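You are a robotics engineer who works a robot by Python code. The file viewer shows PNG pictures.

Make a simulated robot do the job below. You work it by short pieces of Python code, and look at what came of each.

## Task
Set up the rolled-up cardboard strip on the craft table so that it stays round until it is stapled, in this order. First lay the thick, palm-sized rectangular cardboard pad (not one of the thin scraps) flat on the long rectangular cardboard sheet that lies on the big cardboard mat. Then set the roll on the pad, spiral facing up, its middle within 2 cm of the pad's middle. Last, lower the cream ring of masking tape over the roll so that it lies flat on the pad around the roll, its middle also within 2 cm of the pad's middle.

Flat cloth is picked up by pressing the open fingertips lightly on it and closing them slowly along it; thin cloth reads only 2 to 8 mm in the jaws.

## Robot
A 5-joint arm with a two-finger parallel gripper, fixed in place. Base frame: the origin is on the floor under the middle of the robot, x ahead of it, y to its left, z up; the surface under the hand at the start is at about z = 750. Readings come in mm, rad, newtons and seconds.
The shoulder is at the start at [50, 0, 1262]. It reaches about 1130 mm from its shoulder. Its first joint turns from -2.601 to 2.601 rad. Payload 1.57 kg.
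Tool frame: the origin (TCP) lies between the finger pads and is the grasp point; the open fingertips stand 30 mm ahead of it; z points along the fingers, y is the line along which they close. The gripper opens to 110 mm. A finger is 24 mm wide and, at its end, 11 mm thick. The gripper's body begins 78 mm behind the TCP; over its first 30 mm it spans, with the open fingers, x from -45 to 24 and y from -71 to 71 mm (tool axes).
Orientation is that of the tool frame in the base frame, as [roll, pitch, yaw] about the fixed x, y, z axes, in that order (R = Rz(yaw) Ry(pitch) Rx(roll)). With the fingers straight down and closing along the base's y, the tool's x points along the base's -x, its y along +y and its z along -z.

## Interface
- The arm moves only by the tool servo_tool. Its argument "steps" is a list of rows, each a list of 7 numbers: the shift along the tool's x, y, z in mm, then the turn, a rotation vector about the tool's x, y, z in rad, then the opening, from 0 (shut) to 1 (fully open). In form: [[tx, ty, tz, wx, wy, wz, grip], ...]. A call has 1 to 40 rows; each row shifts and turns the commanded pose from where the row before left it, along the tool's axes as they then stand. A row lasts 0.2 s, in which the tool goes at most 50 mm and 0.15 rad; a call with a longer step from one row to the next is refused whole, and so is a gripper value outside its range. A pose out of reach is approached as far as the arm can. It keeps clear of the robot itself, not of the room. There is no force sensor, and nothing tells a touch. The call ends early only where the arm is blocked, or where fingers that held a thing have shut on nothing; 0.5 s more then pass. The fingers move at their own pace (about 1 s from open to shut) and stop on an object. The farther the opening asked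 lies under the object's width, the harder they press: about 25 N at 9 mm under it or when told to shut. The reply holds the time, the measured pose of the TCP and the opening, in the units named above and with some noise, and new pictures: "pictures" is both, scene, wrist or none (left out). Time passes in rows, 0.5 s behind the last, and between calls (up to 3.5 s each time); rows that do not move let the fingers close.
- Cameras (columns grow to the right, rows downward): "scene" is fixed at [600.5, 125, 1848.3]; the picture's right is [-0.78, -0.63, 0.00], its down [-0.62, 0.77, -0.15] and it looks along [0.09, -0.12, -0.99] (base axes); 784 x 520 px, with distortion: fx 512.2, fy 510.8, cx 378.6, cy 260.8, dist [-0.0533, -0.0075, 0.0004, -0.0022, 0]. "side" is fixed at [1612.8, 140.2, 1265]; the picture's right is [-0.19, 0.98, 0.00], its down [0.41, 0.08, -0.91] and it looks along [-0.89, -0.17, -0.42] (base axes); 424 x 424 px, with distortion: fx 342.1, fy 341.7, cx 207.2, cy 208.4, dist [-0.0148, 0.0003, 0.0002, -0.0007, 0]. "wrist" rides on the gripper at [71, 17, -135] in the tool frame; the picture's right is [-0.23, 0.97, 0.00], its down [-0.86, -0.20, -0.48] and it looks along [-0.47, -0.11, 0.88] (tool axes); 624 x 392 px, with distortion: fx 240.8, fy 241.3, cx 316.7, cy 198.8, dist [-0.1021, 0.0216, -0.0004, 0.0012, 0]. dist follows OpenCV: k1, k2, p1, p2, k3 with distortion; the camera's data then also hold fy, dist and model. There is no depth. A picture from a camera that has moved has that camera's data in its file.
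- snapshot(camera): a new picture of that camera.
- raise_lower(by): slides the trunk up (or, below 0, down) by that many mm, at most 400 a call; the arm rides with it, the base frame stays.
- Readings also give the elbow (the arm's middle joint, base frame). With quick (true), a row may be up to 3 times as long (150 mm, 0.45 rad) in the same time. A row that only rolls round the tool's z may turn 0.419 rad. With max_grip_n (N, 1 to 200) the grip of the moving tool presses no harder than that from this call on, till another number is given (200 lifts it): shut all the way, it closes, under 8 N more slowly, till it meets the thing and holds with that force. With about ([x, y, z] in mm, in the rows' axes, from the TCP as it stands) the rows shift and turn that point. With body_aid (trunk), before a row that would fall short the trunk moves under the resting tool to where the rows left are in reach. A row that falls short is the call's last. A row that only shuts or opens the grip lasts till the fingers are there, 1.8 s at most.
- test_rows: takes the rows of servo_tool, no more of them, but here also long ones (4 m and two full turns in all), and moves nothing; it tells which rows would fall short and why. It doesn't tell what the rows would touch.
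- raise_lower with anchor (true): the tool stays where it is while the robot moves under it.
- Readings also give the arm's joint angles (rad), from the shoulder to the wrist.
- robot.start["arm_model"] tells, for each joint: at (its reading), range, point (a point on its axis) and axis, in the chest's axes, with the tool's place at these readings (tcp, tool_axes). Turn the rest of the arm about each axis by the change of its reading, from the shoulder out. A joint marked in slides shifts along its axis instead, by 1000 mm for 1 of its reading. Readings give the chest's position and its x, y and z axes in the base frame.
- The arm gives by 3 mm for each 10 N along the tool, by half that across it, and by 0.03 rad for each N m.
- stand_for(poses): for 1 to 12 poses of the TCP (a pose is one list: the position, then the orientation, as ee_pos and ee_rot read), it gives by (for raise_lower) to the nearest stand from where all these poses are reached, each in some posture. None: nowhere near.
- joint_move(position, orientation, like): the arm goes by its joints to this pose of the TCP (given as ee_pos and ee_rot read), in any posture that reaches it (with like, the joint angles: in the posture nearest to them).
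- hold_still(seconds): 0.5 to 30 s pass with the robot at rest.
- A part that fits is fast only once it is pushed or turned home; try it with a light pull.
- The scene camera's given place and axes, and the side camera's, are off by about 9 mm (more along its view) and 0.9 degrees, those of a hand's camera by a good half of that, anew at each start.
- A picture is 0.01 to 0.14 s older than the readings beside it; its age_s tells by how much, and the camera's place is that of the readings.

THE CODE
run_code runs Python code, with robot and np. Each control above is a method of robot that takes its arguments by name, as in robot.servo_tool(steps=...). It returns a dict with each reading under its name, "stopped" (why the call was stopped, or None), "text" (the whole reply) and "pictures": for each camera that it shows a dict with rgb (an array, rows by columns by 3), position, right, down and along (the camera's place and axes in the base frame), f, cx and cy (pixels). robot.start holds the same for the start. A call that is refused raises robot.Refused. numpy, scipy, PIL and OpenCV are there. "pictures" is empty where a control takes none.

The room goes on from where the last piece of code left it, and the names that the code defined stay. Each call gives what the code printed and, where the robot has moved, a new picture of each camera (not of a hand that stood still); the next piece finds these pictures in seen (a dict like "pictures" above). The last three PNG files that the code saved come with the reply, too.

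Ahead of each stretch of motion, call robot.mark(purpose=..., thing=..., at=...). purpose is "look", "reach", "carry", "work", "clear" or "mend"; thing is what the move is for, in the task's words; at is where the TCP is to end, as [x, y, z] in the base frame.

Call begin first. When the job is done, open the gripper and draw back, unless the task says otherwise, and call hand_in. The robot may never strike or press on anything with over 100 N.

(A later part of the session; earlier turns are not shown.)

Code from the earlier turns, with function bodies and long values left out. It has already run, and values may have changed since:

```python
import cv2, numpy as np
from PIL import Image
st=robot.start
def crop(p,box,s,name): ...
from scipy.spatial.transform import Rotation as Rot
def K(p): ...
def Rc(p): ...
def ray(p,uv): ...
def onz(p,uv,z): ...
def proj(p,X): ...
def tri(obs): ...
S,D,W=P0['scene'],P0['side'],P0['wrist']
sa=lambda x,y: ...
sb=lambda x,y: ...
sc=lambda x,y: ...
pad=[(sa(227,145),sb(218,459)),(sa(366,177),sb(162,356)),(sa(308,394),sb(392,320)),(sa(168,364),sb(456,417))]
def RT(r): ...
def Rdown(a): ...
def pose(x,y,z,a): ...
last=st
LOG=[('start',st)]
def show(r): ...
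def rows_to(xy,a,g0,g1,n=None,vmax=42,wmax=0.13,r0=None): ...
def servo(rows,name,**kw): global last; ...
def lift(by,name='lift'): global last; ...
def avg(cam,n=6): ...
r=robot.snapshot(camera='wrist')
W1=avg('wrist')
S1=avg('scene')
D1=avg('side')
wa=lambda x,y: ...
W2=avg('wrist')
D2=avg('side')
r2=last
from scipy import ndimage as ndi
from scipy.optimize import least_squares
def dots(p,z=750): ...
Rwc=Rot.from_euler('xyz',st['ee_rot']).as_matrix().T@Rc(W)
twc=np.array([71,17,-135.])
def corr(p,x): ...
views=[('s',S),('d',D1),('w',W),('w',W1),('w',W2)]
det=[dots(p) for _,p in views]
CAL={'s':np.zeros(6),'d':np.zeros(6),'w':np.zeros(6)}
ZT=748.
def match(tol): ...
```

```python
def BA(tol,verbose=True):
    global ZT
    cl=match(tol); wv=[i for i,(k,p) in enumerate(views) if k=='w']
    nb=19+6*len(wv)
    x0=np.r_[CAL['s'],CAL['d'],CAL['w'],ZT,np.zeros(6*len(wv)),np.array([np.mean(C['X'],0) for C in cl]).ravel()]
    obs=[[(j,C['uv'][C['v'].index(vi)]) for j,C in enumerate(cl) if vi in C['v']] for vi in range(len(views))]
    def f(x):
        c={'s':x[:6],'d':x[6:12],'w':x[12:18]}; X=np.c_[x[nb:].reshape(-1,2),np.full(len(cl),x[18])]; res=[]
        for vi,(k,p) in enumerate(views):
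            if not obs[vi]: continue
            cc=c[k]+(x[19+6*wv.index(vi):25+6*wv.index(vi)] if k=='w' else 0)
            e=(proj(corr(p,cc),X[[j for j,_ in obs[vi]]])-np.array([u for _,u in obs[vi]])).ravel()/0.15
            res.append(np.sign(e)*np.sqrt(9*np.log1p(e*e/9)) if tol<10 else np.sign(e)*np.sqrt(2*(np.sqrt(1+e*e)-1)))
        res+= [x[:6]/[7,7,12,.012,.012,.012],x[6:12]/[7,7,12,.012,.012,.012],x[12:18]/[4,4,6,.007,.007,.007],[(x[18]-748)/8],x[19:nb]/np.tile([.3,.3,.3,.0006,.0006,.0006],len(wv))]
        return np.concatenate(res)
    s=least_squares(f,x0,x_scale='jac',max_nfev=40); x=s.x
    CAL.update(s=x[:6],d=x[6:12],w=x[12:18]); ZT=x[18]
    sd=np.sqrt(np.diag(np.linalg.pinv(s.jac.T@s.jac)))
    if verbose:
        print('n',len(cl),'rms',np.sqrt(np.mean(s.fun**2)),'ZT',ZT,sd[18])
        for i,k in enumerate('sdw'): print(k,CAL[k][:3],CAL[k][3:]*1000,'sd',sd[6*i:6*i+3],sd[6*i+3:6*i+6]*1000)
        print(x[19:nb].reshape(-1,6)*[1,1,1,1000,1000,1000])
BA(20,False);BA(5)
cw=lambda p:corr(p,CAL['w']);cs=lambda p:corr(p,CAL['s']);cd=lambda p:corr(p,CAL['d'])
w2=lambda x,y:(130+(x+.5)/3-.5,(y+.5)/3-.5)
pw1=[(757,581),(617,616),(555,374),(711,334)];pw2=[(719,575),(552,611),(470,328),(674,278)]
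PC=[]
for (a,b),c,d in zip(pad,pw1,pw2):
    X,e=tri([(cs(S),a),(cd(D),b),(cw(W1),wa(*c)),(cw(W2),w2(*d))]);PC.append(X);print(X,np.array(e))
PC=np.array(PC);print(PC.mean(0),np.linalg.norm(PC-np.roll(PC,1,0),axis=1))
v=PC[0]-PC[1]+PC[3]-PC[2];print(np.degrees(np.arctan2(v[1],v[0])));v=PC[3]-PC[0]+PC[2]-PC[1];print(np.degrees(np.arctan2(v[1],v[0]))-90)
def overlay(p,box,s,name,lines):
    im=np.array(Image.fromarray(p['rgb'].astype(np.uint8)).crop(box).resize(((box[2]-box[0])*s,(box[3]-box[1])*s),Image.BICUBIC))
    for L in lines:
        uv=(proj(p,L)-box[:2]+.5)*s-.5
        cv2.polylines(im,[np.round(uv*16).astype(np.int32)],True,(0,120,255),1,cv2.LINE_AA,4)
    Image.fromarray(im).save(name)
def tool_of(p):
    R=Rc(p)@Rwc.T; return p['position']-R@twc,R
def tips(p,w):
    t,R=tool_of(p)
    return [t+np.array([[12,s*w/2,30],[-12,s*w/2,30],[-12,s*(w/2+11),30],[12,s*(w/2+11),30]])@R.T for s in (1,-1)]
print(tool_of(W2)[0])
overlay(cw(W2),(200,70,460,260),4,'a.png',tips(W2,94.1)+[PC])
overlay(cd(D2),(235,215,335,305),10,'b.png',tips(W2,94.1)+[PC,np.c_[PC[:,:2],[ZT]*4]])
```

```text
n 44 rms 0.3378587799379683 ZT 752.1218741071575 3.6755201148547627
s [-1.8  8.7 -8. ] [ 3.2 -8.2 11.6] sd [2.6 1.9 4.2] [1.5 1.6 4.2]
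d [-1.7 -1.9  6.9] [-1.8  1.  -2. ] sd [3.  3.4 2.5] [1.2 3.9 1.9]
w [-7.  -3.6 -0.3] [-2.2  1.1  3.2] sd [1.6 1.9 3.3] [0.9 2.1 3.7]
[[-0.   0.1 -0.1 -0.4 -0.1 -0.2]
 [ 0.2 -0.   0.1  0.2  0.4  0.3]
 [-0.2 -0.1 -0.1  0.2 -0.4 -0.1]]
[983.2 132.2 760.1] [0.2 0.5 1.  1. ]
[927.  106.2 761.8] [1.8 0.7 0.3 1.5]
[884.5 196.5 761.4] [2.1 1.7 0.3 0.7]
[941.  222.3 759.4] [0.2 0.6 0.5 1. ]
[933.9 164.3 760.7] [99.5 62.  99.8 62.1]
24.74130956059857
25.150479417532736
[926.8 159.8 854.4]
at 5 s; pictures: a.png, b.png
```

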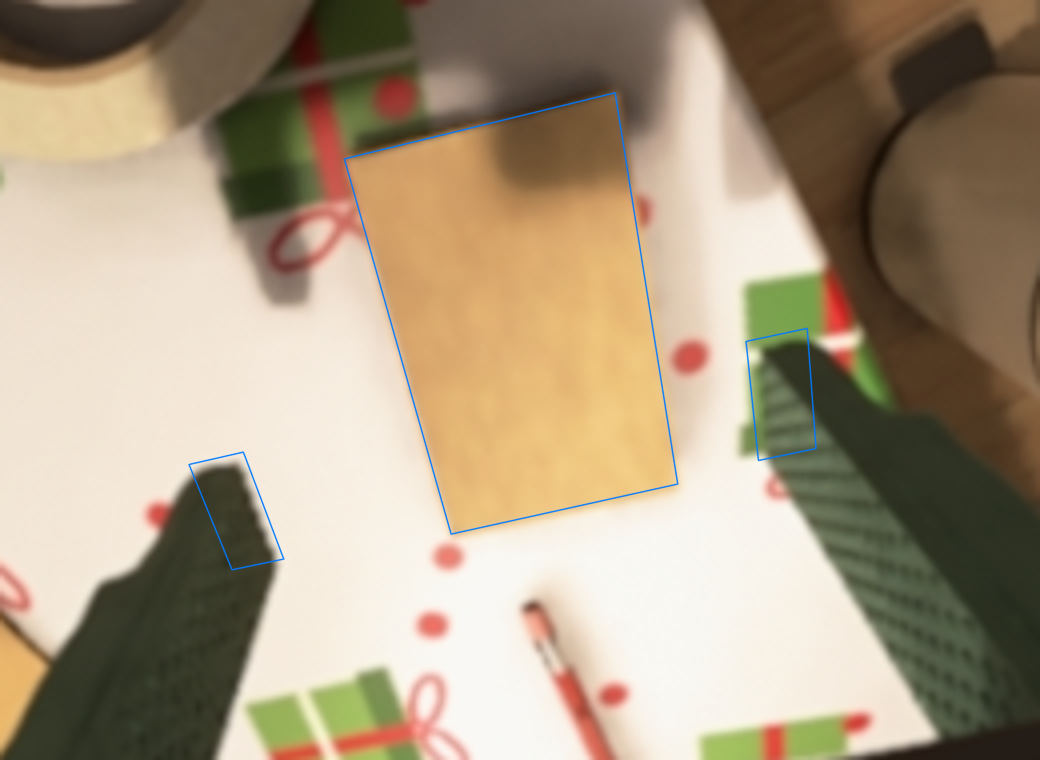

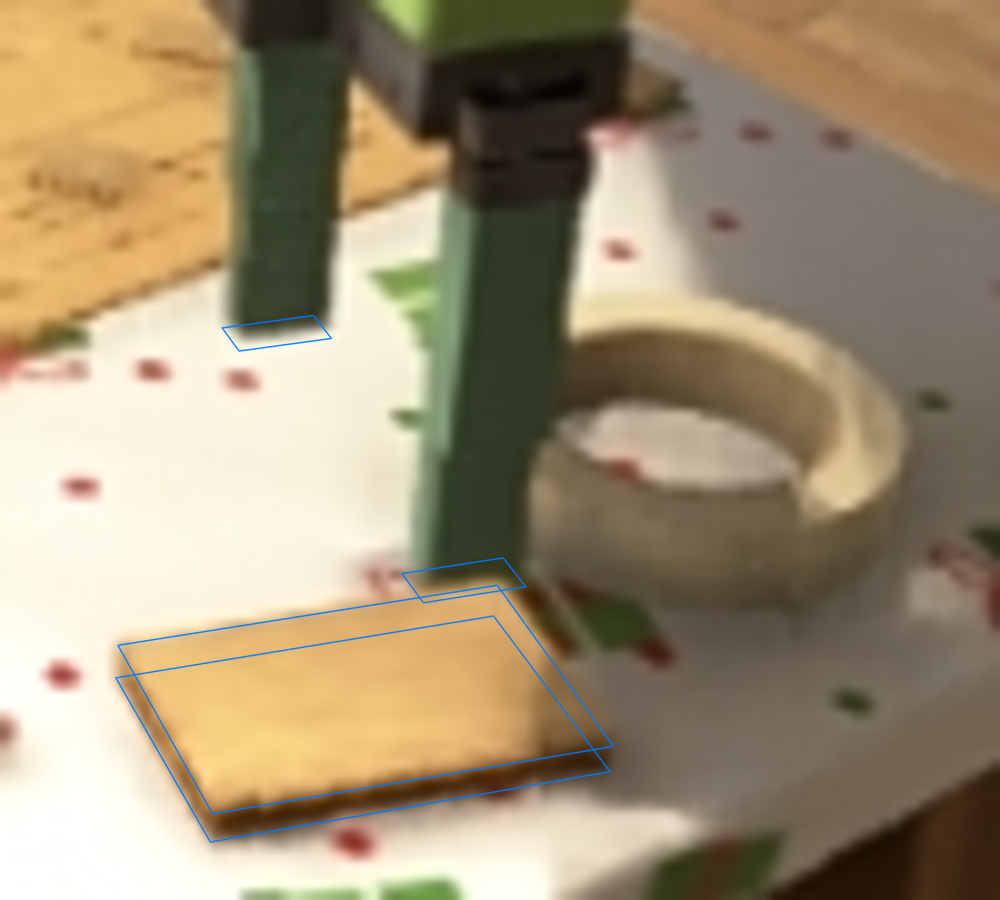

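```python
def state(p):  # pose from the hand camera's given place (less noisy)
    t,R=tool_of(p); return {'ee_pos':list(t),'ee_rot':list(Rot.from_matrix(R).as_euler('xyz'))}
rows=rows_to((933.9,164.3),24.9,0.85,0.85,n=2,r0=state(W2))
t=robot.test_rows(steps=rows)['text'];print(t)
if 'every row' in t:
    robot.mark(purpose='reach',thing='cardboard pad',at=[934,164,781])
    servo(rows,'centre pad')
    lift(-73.4,'at pad')
    W3=avg('wrist');D3=avg('side');r3=last
    print(tool_of(W3)[0])
    overlay(cw(W3),(200,70,460,300),4,'a.png',tips(W3,94.1)+[PC])
    overlay(cd(D3),(235,235,335,325),10,'b.png',tips(W3,94.1))
```

```text
every row is in reach
t 6.1 pos [931.6, 163.8, 854.3] rot [3.139, 0.001, 2.004] ydir 24.8 w 94.1 chest [-0.9, 0.5, 1093.6] dz 239.3 q [-0.183, 0.0, 0.0, 0.377, 0.0, -1.569, 1.321] stopped None
t 7.5 pos [932.1, 164.3, 781.6] rot [3.139, 0.001, 2.004] ydir 24.8 w 94.1 chest [0.7, -0.3, 1019.1] dz 237.5 q [-0.183, 0.0, 0.0, 0.375, 0.0, -1.569, 1.321] stopped None
[930.9 162.8 781.5]
at 7 s; pictures: scene, wrist, side, a.png, b.png
```

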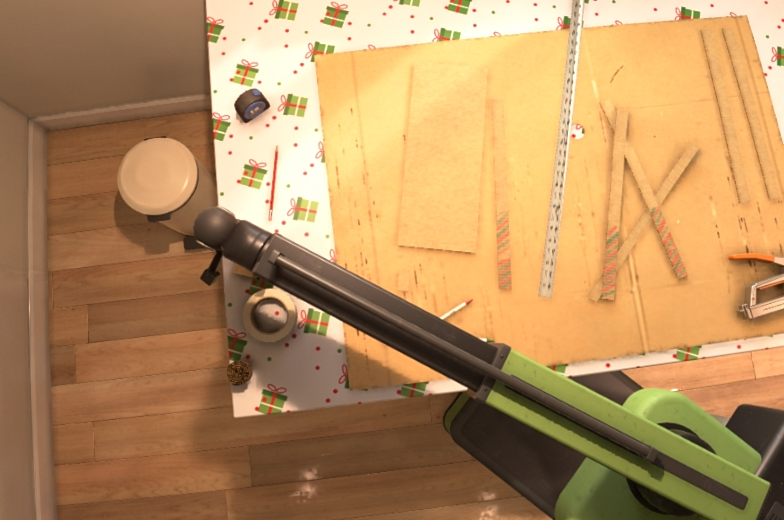

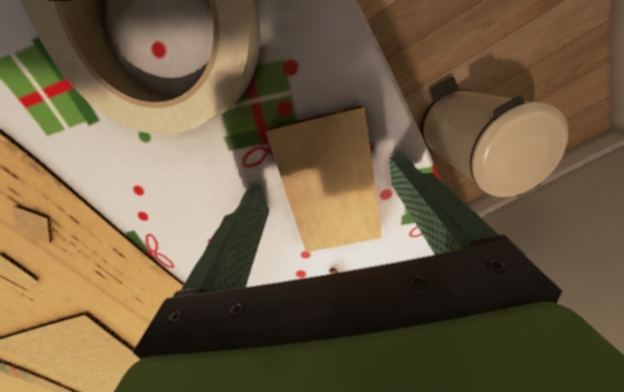

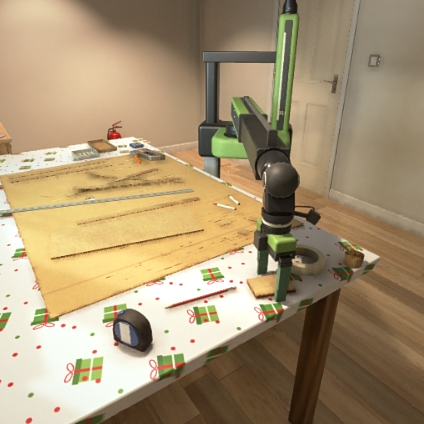

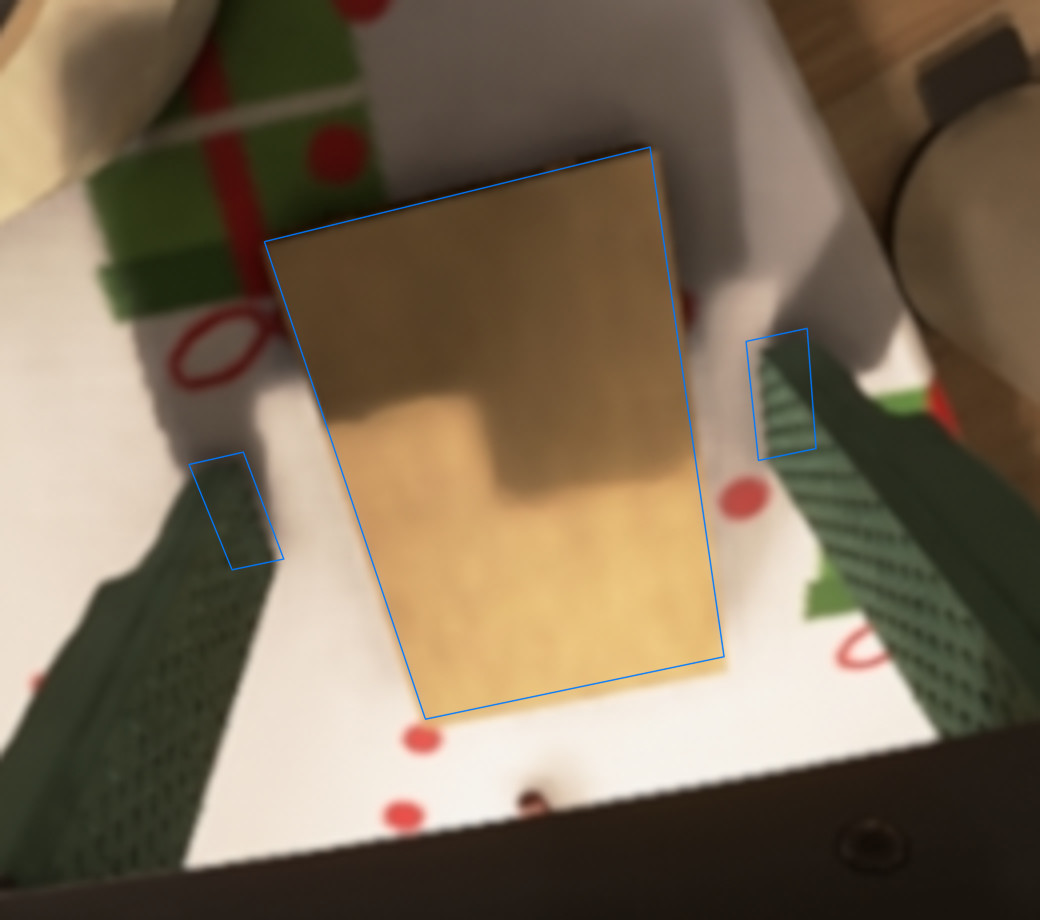

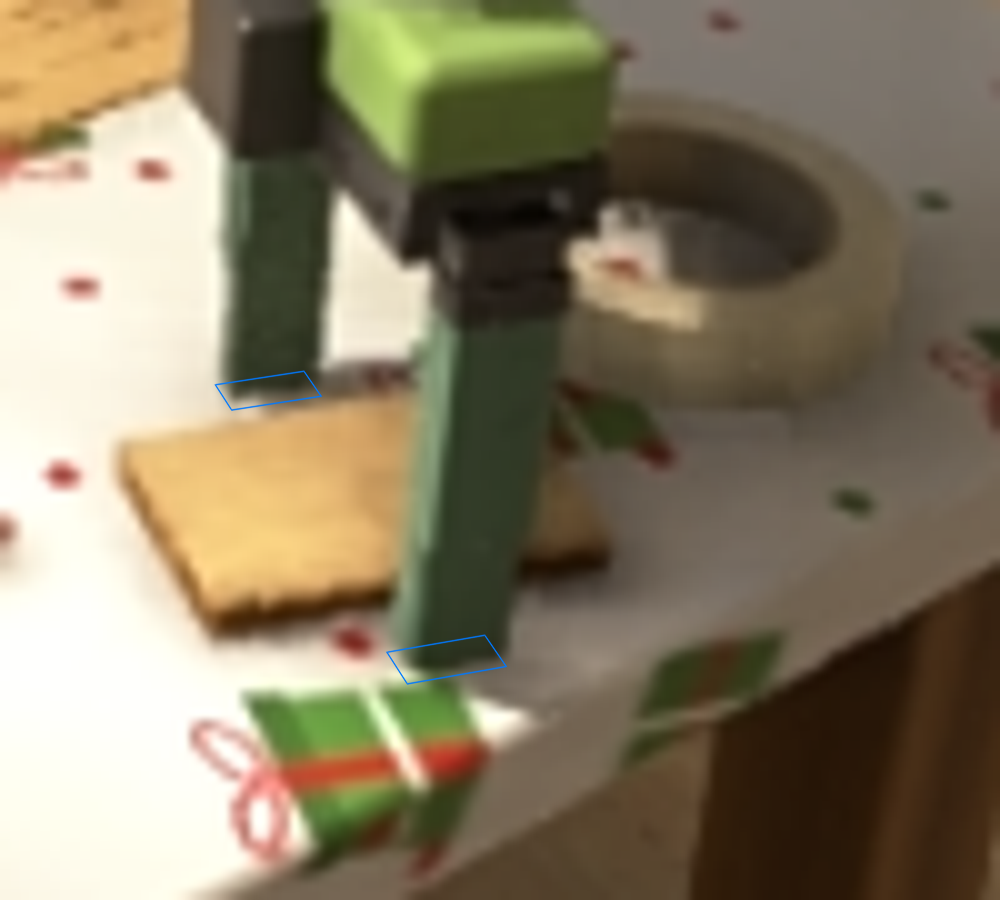

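```python
servo([[0,0,0,0,0,0,0]],'grip pad',max_grip_n=14)
if 56<last['gripper_width']<66:
    robot.mark(purpose='carry',thing='cardboard pad',at=[745,-272,790])
    lift(65,'pad up')
W4=avg('wrist');D4=avg('side');r4=last
print(tool_of(W4)[0])
crop(W4,(200,70,460,300),4,'a.png')
crop(D4,(235,215,335,305),10,'b.png')
s1=lambda x,y:(380+(x+.5)/4-.5,40+(y+.5)/4-.5)
SH=np.array([onz(cs(S1),s1(*a),760) for a in [(136,90),(432,108),(383,851),(73,821)]]);print(SH,SH.mean(0))
crop(D1,(30,190,230,280),6,'c.png')
```

```text
t 9.3 pos [932.0, 162.9, 780.5] rot [3.139, 0.001, 2.004] ydir 24.8 w 61.4 chest [0.8, -0.3, 1019.1] dz 238.6 q [-0.183, 0.0, 0.0, 0.377, 0.0, -1.569, 1.319] stopped None
t 10.6 pos [932.4, 162.7, 845.8] rot [3.139, 0.001, 2.004] ydir 24.8 w 61.4 chest [0.1, 0.1, 1083.7] dz 237.9 q [-0.183, 0.0, 0.0, 0.375, 0.0, -1.569, 1.321] stopped None
[930.  163.3 845.5]
[[ 932.9 -410.5  760. ]
 [ 791.  -508.   760. ]
 [ 554.2 -136.1  760. ]
 [ 696.9  -45.4  760. ]] [ 743.8 -275.   760. ]
at 11 s; pictures: scene, wrist, side, a.png, b.png, c.png
```

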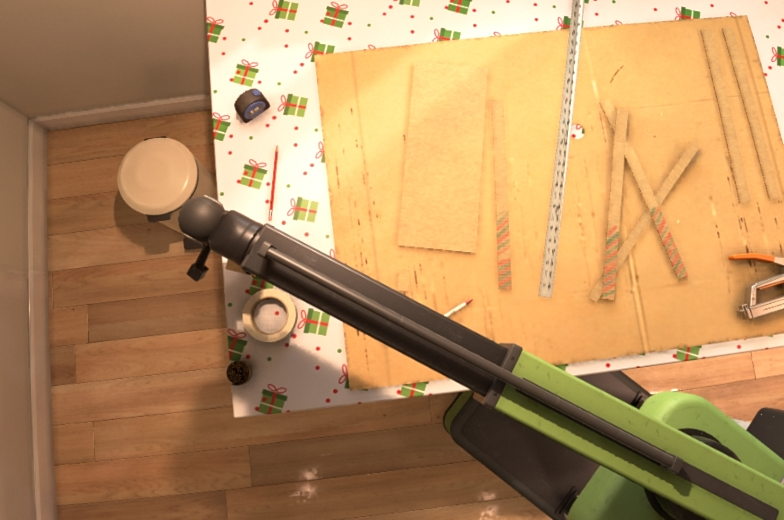

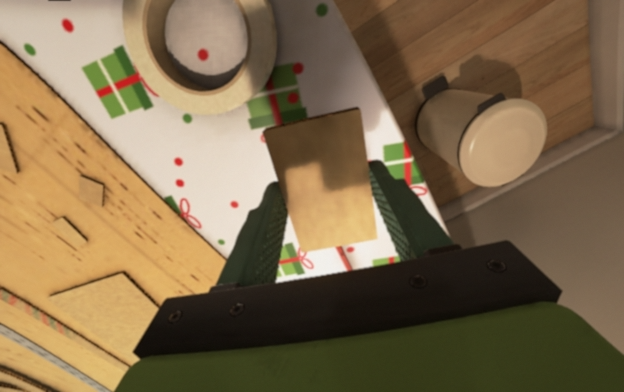

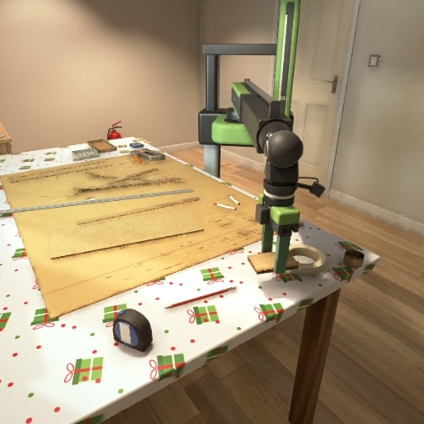

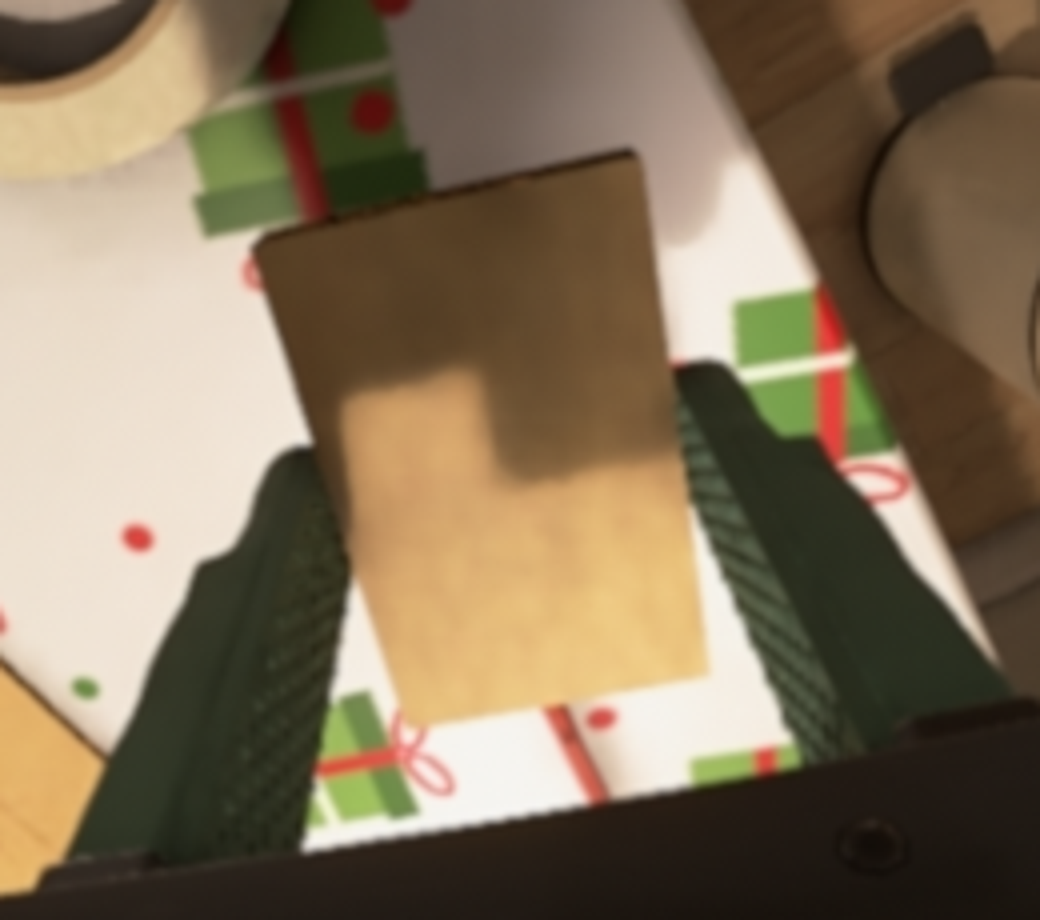

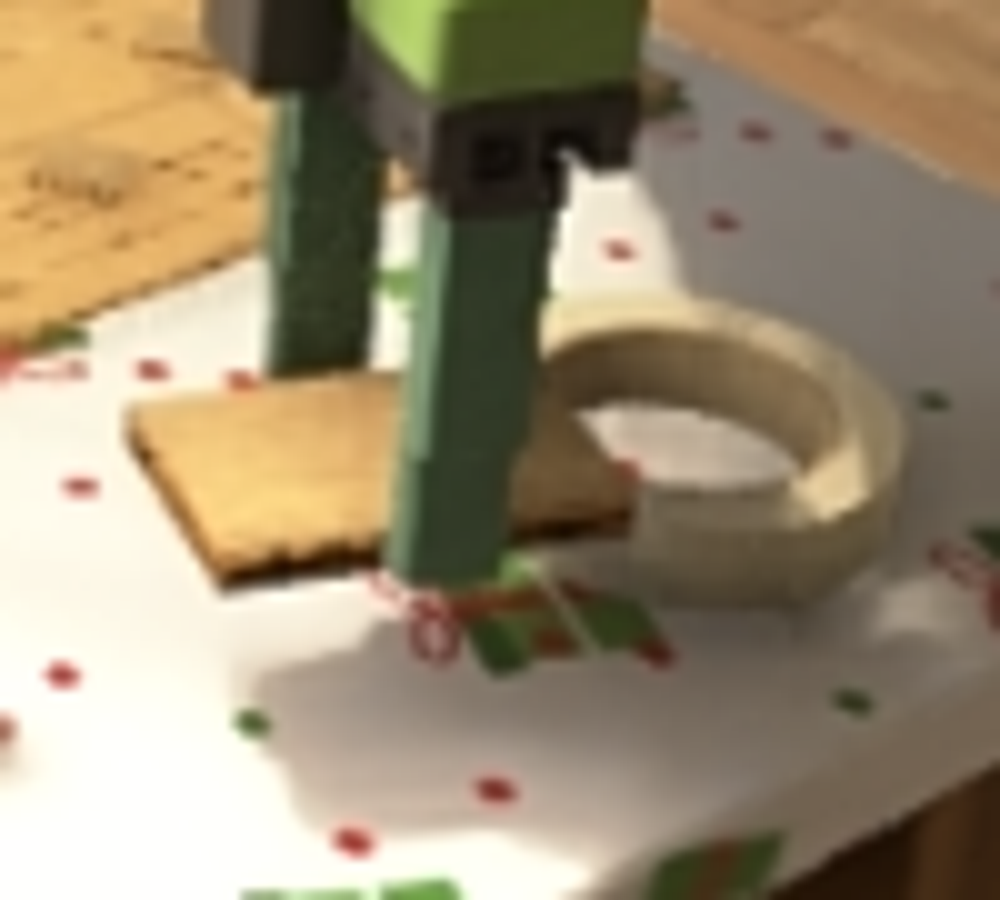

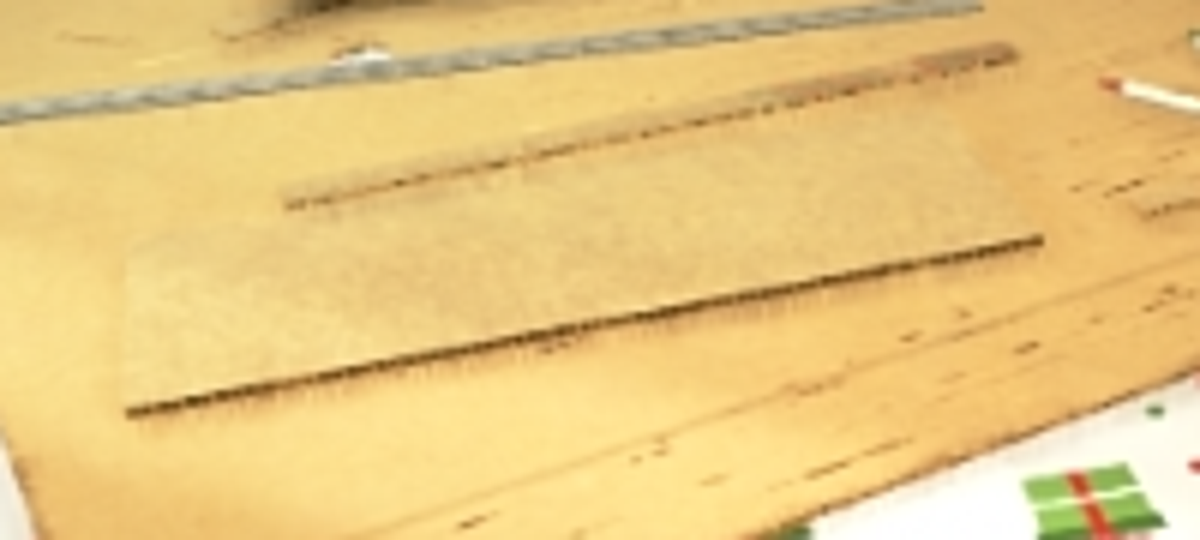

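```python
rows=rows_to((742,-271),32.8,0,0,r0=state(W4))
t=robot.test_rows(steps=rows)['text'];print(len(rows),t)
if 'every row' in t:
    robot.mark(purpose='carry',thing='cardboard pad',at=[742,-271,790])
    servo(rows,'pad over sheet')
    W5=avg('wrist');D5=avg('side');S5=avg('scene');r5=last
    print(tool_of(W5)[0])
    overlay(cw(W5),(0,0,624,392),2,'a.png',[np.concatenate([np.linspace(SH[i],SH[(i+1)%4],20) for i in range(4)])])
    d1=lambda x,y:(30+(x+.5)/6-.5,190+(y+.5)/6-.5)
    print(tri([(cs(S1),s1(73,821)),(cd(D1),d1(1043,235)),(cw(W1),wa(101,822))]))
    crop(W3,(0,260,160,392),6,'b.png');crop(W,(220,30,340,150),8,'c.png')
```

```text
16 every row is in reach
t 13.7 pos [779.4, -190.1, 846.3] rot [3.139, 0.001, 2.117] ydir 31.3 w 61.4 chest [0.0, -0.0, 1083.6] dz 237.3 q [0.255, 0.0, 0.0, 0.234, 0.0, -1.569, 0.77] stopped None
[ 779.2 -189.9  845.8]
(array([697.3, -45. , 761.2]), [0.5682175870768766, 0.5411573281693295, 0.8768714240004813])
at 14 s; pictures: scene, wrist, side, a.png, b.png, c.png
```

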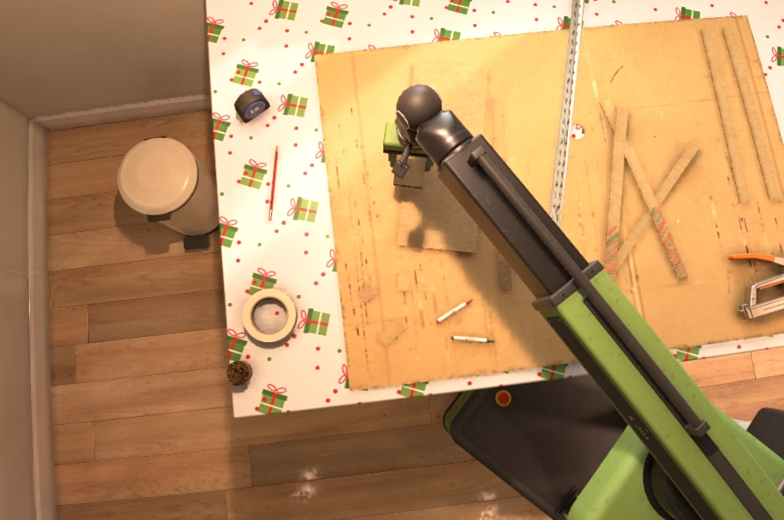

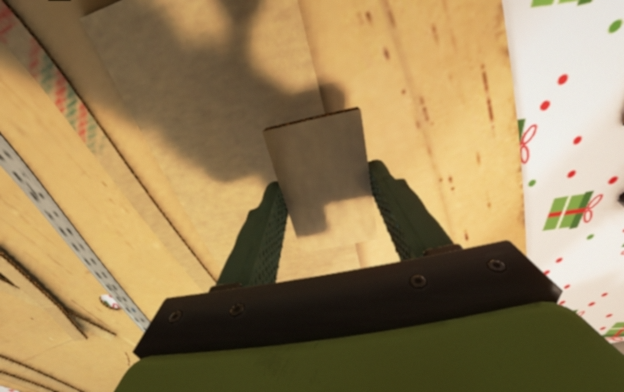

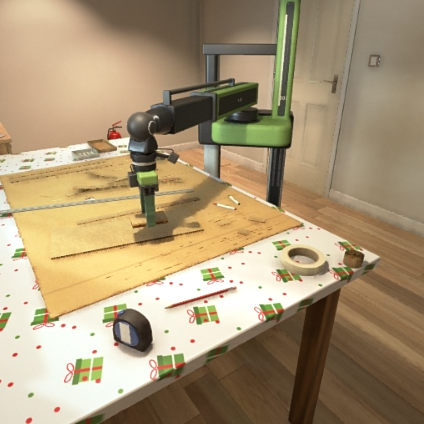

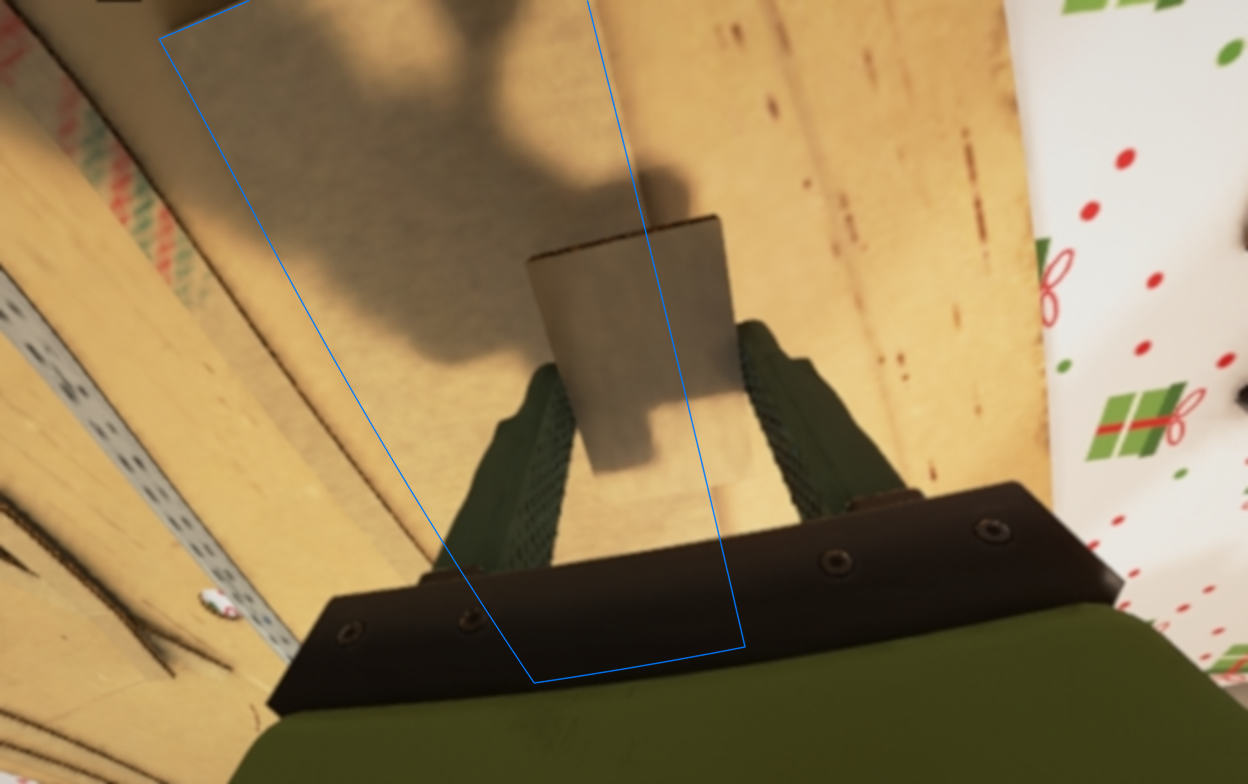

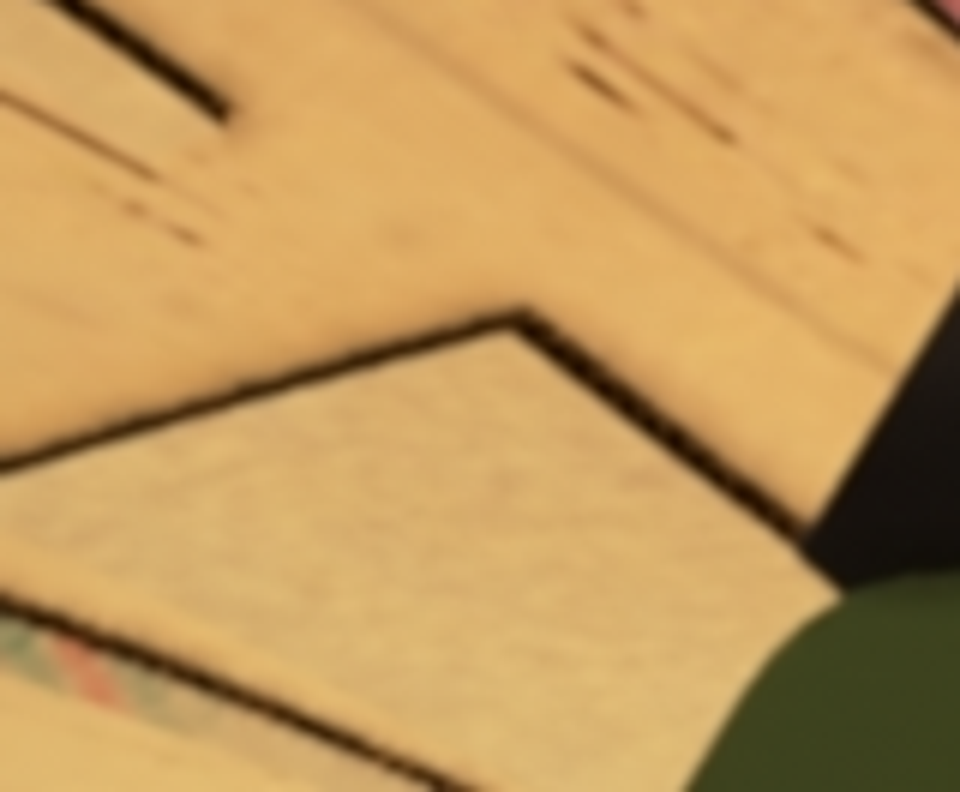

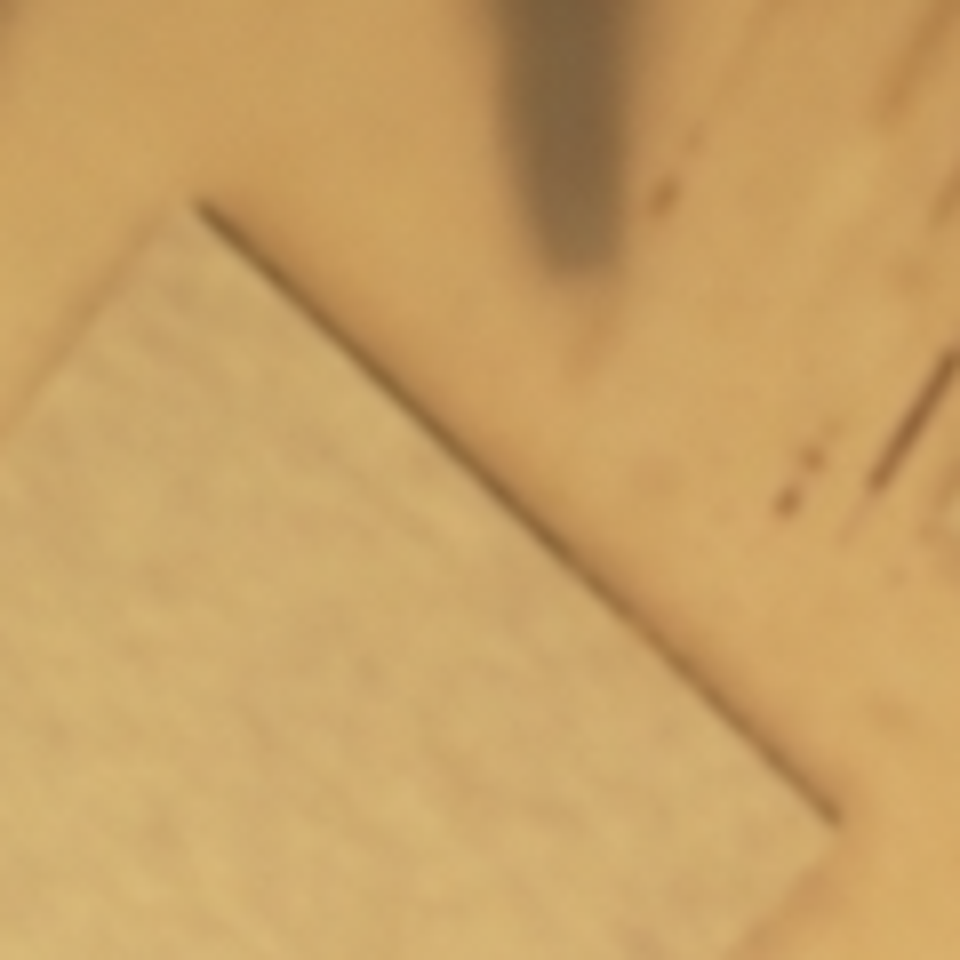

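```python
print(last['text']); print(np.array(rows)*[1,1,1,100,100,100,1])
for n,r in LOG[1:]: print('--',n,[l for l in r['text'].split('\n') if not l.startswith(('clock','ee_','gripper_w','joint','elbow','chest'))])
```

```text
clock: 13.7
ee_pos: [779.4, -190.1, 846.3]
ee_rot: [3.139, 0.001, 2.117]
gripper_width: 61.4
joint angles: [0.255, 0.0, 0.0, 0.234, 0.0, -1.569, 0.77]
elbow: [682.0, -164.5, 1084.7]
out of reach, approached as far as the arm can: row 12 (row 12: the arm can't take that pose from this posture; short by 10.0 mm and 0.0 rad)
joints allow a turn about the tool's z of: [2.094, -3.665]
trunk travel left (down, up): [-579.0, 391.0]
chest position: [0.0, -0.0, 1083.6]
chest axes: [[1.0, 0.0, 0.0001], [0.0, 1.0, 0.0], [-0.0001, 0.0, 1.0]]
[[ -3.3  -3.7   0.    0.    0.   -0.1   0. ]
 [ -9.8 -11.    0.    0.    0.   -0.4   0. ]
 [-16.3 -18.5   0.    0.    0.   -0.7   0. ]
 [-22.7 -26.    0.    0.    0.   -1.    0. ]
 [-25.6 -30.    0.    0.    0.   -1.2   0. ]
 [-25.2 -30.3   0.    0.    0.   -1.2   0. ]
 [-24.9 -30.6   0.    0.    0.   -1.2   0. ]
 [-24.5 -30.9   0.    0.    0.   -1.2   0. ]
 [-24.2 -31.2   0.    0.    0.   -1.2   0. ]
 [-23.8 -31.4   0.    0.    0.   -1.2   0. ]
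 [-23.4 -31.7   0.    0.    0.   -1.2   0. ]
 [-23.1 -32.    0.    0.    0.   -1.2   0. ]
 [-19.9 -28.2   0.    0.    0.   -1.    0. ]
 [-14.  -20.3   0.    0.    0.   -0.7   0. ]
 [ -8.3 -12.2   0.    0.    0.   -0.4   0. ]
 [ -2.7  -4.1   0.    0.    0.   -0.1   0. ]]
-- above pad ['trunk travel left (down, up): [-757.0, 213.0]']
-- low over pad ['trunk travel left (down, up): [-587.0, 383.0]']
-- centre pad ['out of reach, approached as far as the arm can: row 2 (row 2: joint 2 at its end (1 is at the shoulder); short by 4.0 mm and 0.0 rad)', 'trunk travel left (down, up): [-587.0, 383.0]']
-- at pad ['trunk travel left (down, up): [-514.0, 456.0]']
-- grip pad ['trunk travel left (down, up): [-514.0, 456.0]']
-- pad up ['trunk travel left (down, up): [-579.0, 391.0]']
-- pad over sheet ["out of reach, approached as far as the arm can: row 12 (row 12: the arm can't take that pose from this posture; short by 10.0 mm and 0.0 rad)", 'trunk travel left (down, up): [-579.0, 391.0]']
at 14 s; pictures: none, as the robot has not moved
```

```python
def show(r):
    R=RT(r)
    print('t',r['clock'],'pos',r['ee_pos'],'rot',r['ee_rot'],'ydir %.1f'%np.degrees(np.arctan2(R[1,1],R[0,1])),'w',r['gripper_width'],'chestz',r['chest position'][2],'q',r['joint angles'],'stopped',r['stopped'],[l for l in r['text'].split('\n') if not l.startswith(('clock','ee_','gripper_w','joint','elbow','chest','trunk travel'))])
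rows=rows_to((742,-271),32.8,0,0,r0=state(W5),vmax=26)
t=robot.test_rows(steps=rows)['text'];print(len(rows),t)
if 'every row' in t:
    servo(rows,'pad over sheet')
    W6=avg('wrist');r6=last
    print(tool_of(W6)[0])
    overlay(cw(W6),(0,0,624,392),2,'a.png',[np.concatenate([np.linspace(SH[i],SH[(i+1)%4],20) for i in range(4)])])
    for p in (W3,W4,W5,W6): views.append(('w',p));det.append(dots(cw(p)))
    BA(5)
    print(tri([(cs(S1),s1(73,821)),(cd(D1),d1(1043,235)),(cw(W1),wa(101,822)),(cw(W3),((515+.5)/6-.5,260+(328+.5)/6-.5)),(cw(W),(220+843.5/8-.5,30+835.5/8-.5))]))
```

```text
5 every row is in reach
t 15.4 pos [741.1, -269.8, 845.3] rot [3.138, 0.007, 2.144] ydir 32.8 w 61.4 chestz 1083.6 q [0.372, 0.0, 0.0, 0.22, -0.002, -1.564, 0.628] stopped None []
[ 740.8 -269.8  846.8]
n 50 rms 0.7231587384982923 ZT 752.7759302677802 3.6236405457148333
s [-3.7  8.4 -5.8] [ 4.  -6.6 10. ] sd [1.7 1.7 3.7] [1.4 1.4 1. ]
d [-0.6 -2.6  8.5] [-2.4 -1.  -2.7] sd [1.  3.4 1.8] [1.1 1.2 0.6]
w [-7.1 -3.   0.9] [-1.8  1.5  1.4] sd [0.6 1.8 3.2] [0.7 0.7 0.9]
[[-0.1  0.3 -0.6 -0.6 -0.8  0.2]
 [ 0.1  0.  -0.1 -0.2  0.4  0.6]
 [-0.3  0.1 -0.5  0.1 -0.8  0.1]
 [-0.3 -0.1 -0.   0.2 -0.1 -0.2]
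 [ 0.4  0.8 -0.4 -0.5  0.2 -0.8]
 [ 0.1 -0.6  0.4  0.7  0.4  1.3]
 [ 0.1 -0.6  1.2  0.3  0.8 -1.2]]
(array([698.6, -45.2, 761.8]), [1.1574897157025894, 0.6814504851127586, 0.7879299755822503, 0.5197868125200138, 1.2504699979943221])
at 15 s; pictures: scene, wrist, side, a.png
```

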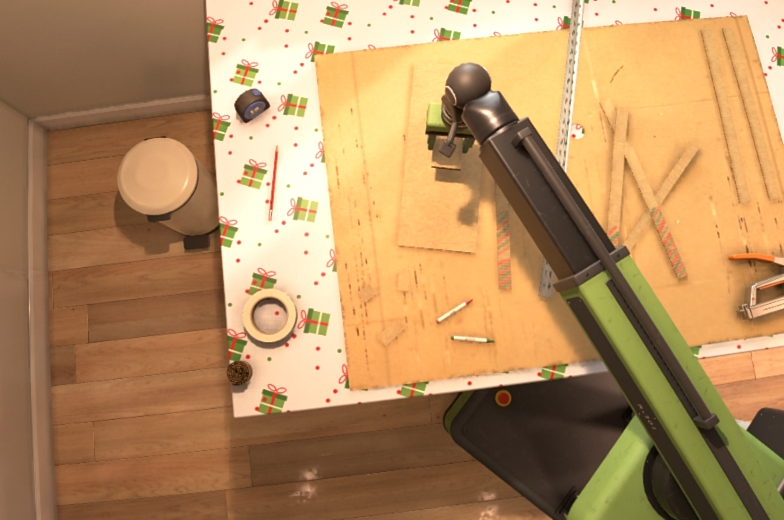

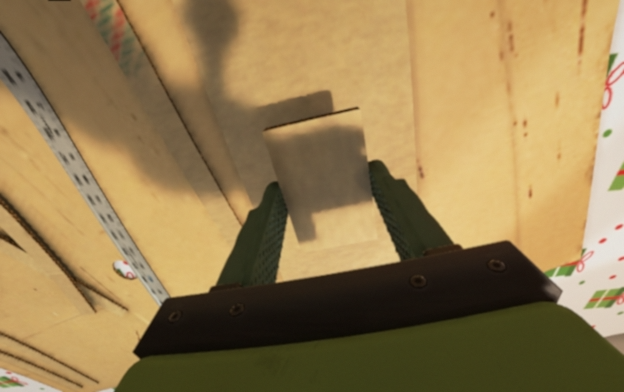

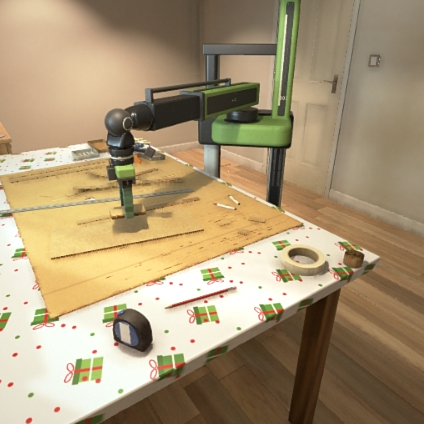

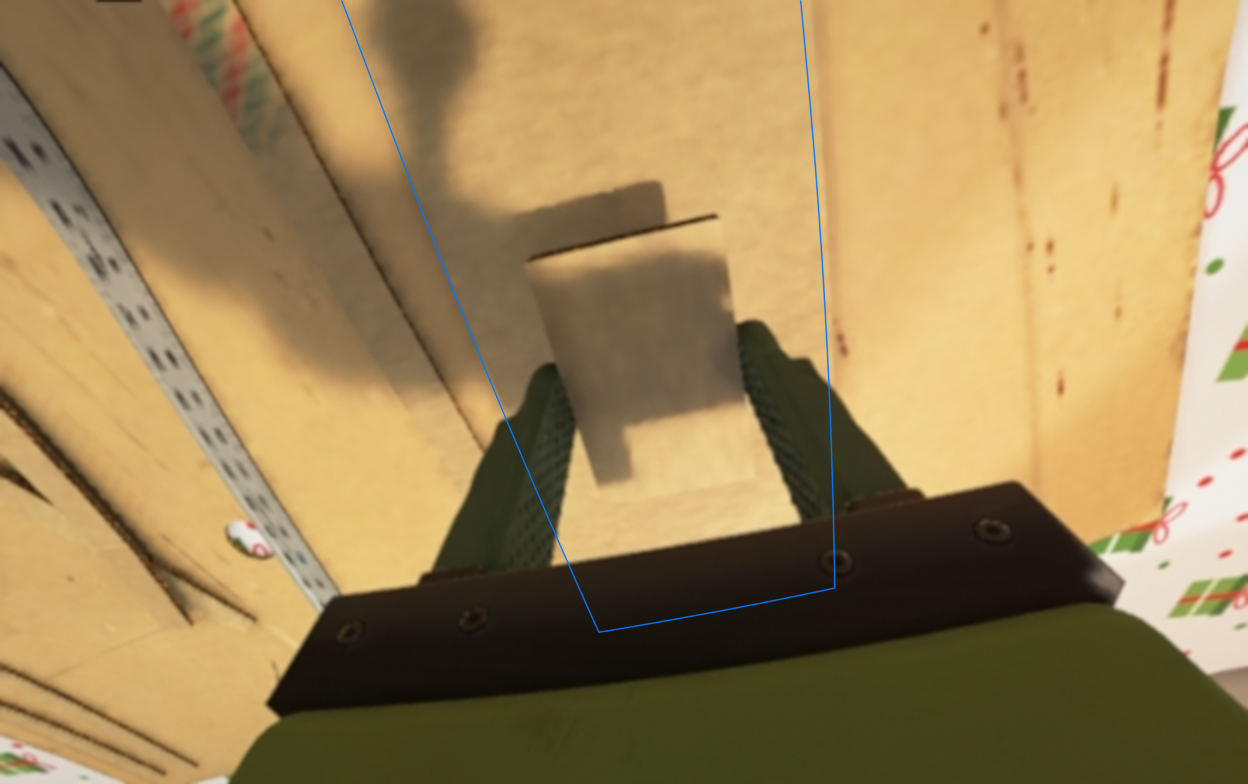

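```python
lift(-56.5,'pad down')
W7=avg('wrist');D7=avg('side');r7=last
print(tool_of(W7)[0])
crop(W7,(200,70,460,300),4,'a.png');crop(D7,(80,190,180,260),10,'b.png')
# ring and roll: circle fits
def circ(c,r,z,n=72):
    t=np.linspace(0,2*np.pi,n,endpoint=False); return np.c_[c[0]+r*np.cos(t),c[1]+r*np.sin(t),np.full(n,z)]
wb=lambda x,y:(400+(x+.5)/4-.5,(y+.5)/4-.5)
print('roll',tri([(cs(S),sa(192,866)),(cd(D),sb(806,202)),(cw(W),wb(693,556))]))
print('ring',tri([(cs(S),sa(347,577)),(cd(D),sb(499,214)),(cw(W1),wa(386,199))]))
```

```text
t 16.6 pos [742.7, -268.8, 790.2] rot [3.137, 0.007, 2.142] ydir 32.7 w 61.4 chestz 1027.5 q [0.372, 0.0, 0.0, 0.22, 0.0, -1.564, 0.628] stopped None []
[ 740.6 -269.9  790.6]
roll (array([789.4, 373.2, 781. ]), [0.5286445758667693, 0.5722618161402137, 0.4489639749369513])
ring (array([817.1, 242.4, 776.6]), [0.6401832277551031, 0.27563360347332083, 0.8137076335577611])
at 17 s; pictures: scene, wrist, side, a.png, b.png
```

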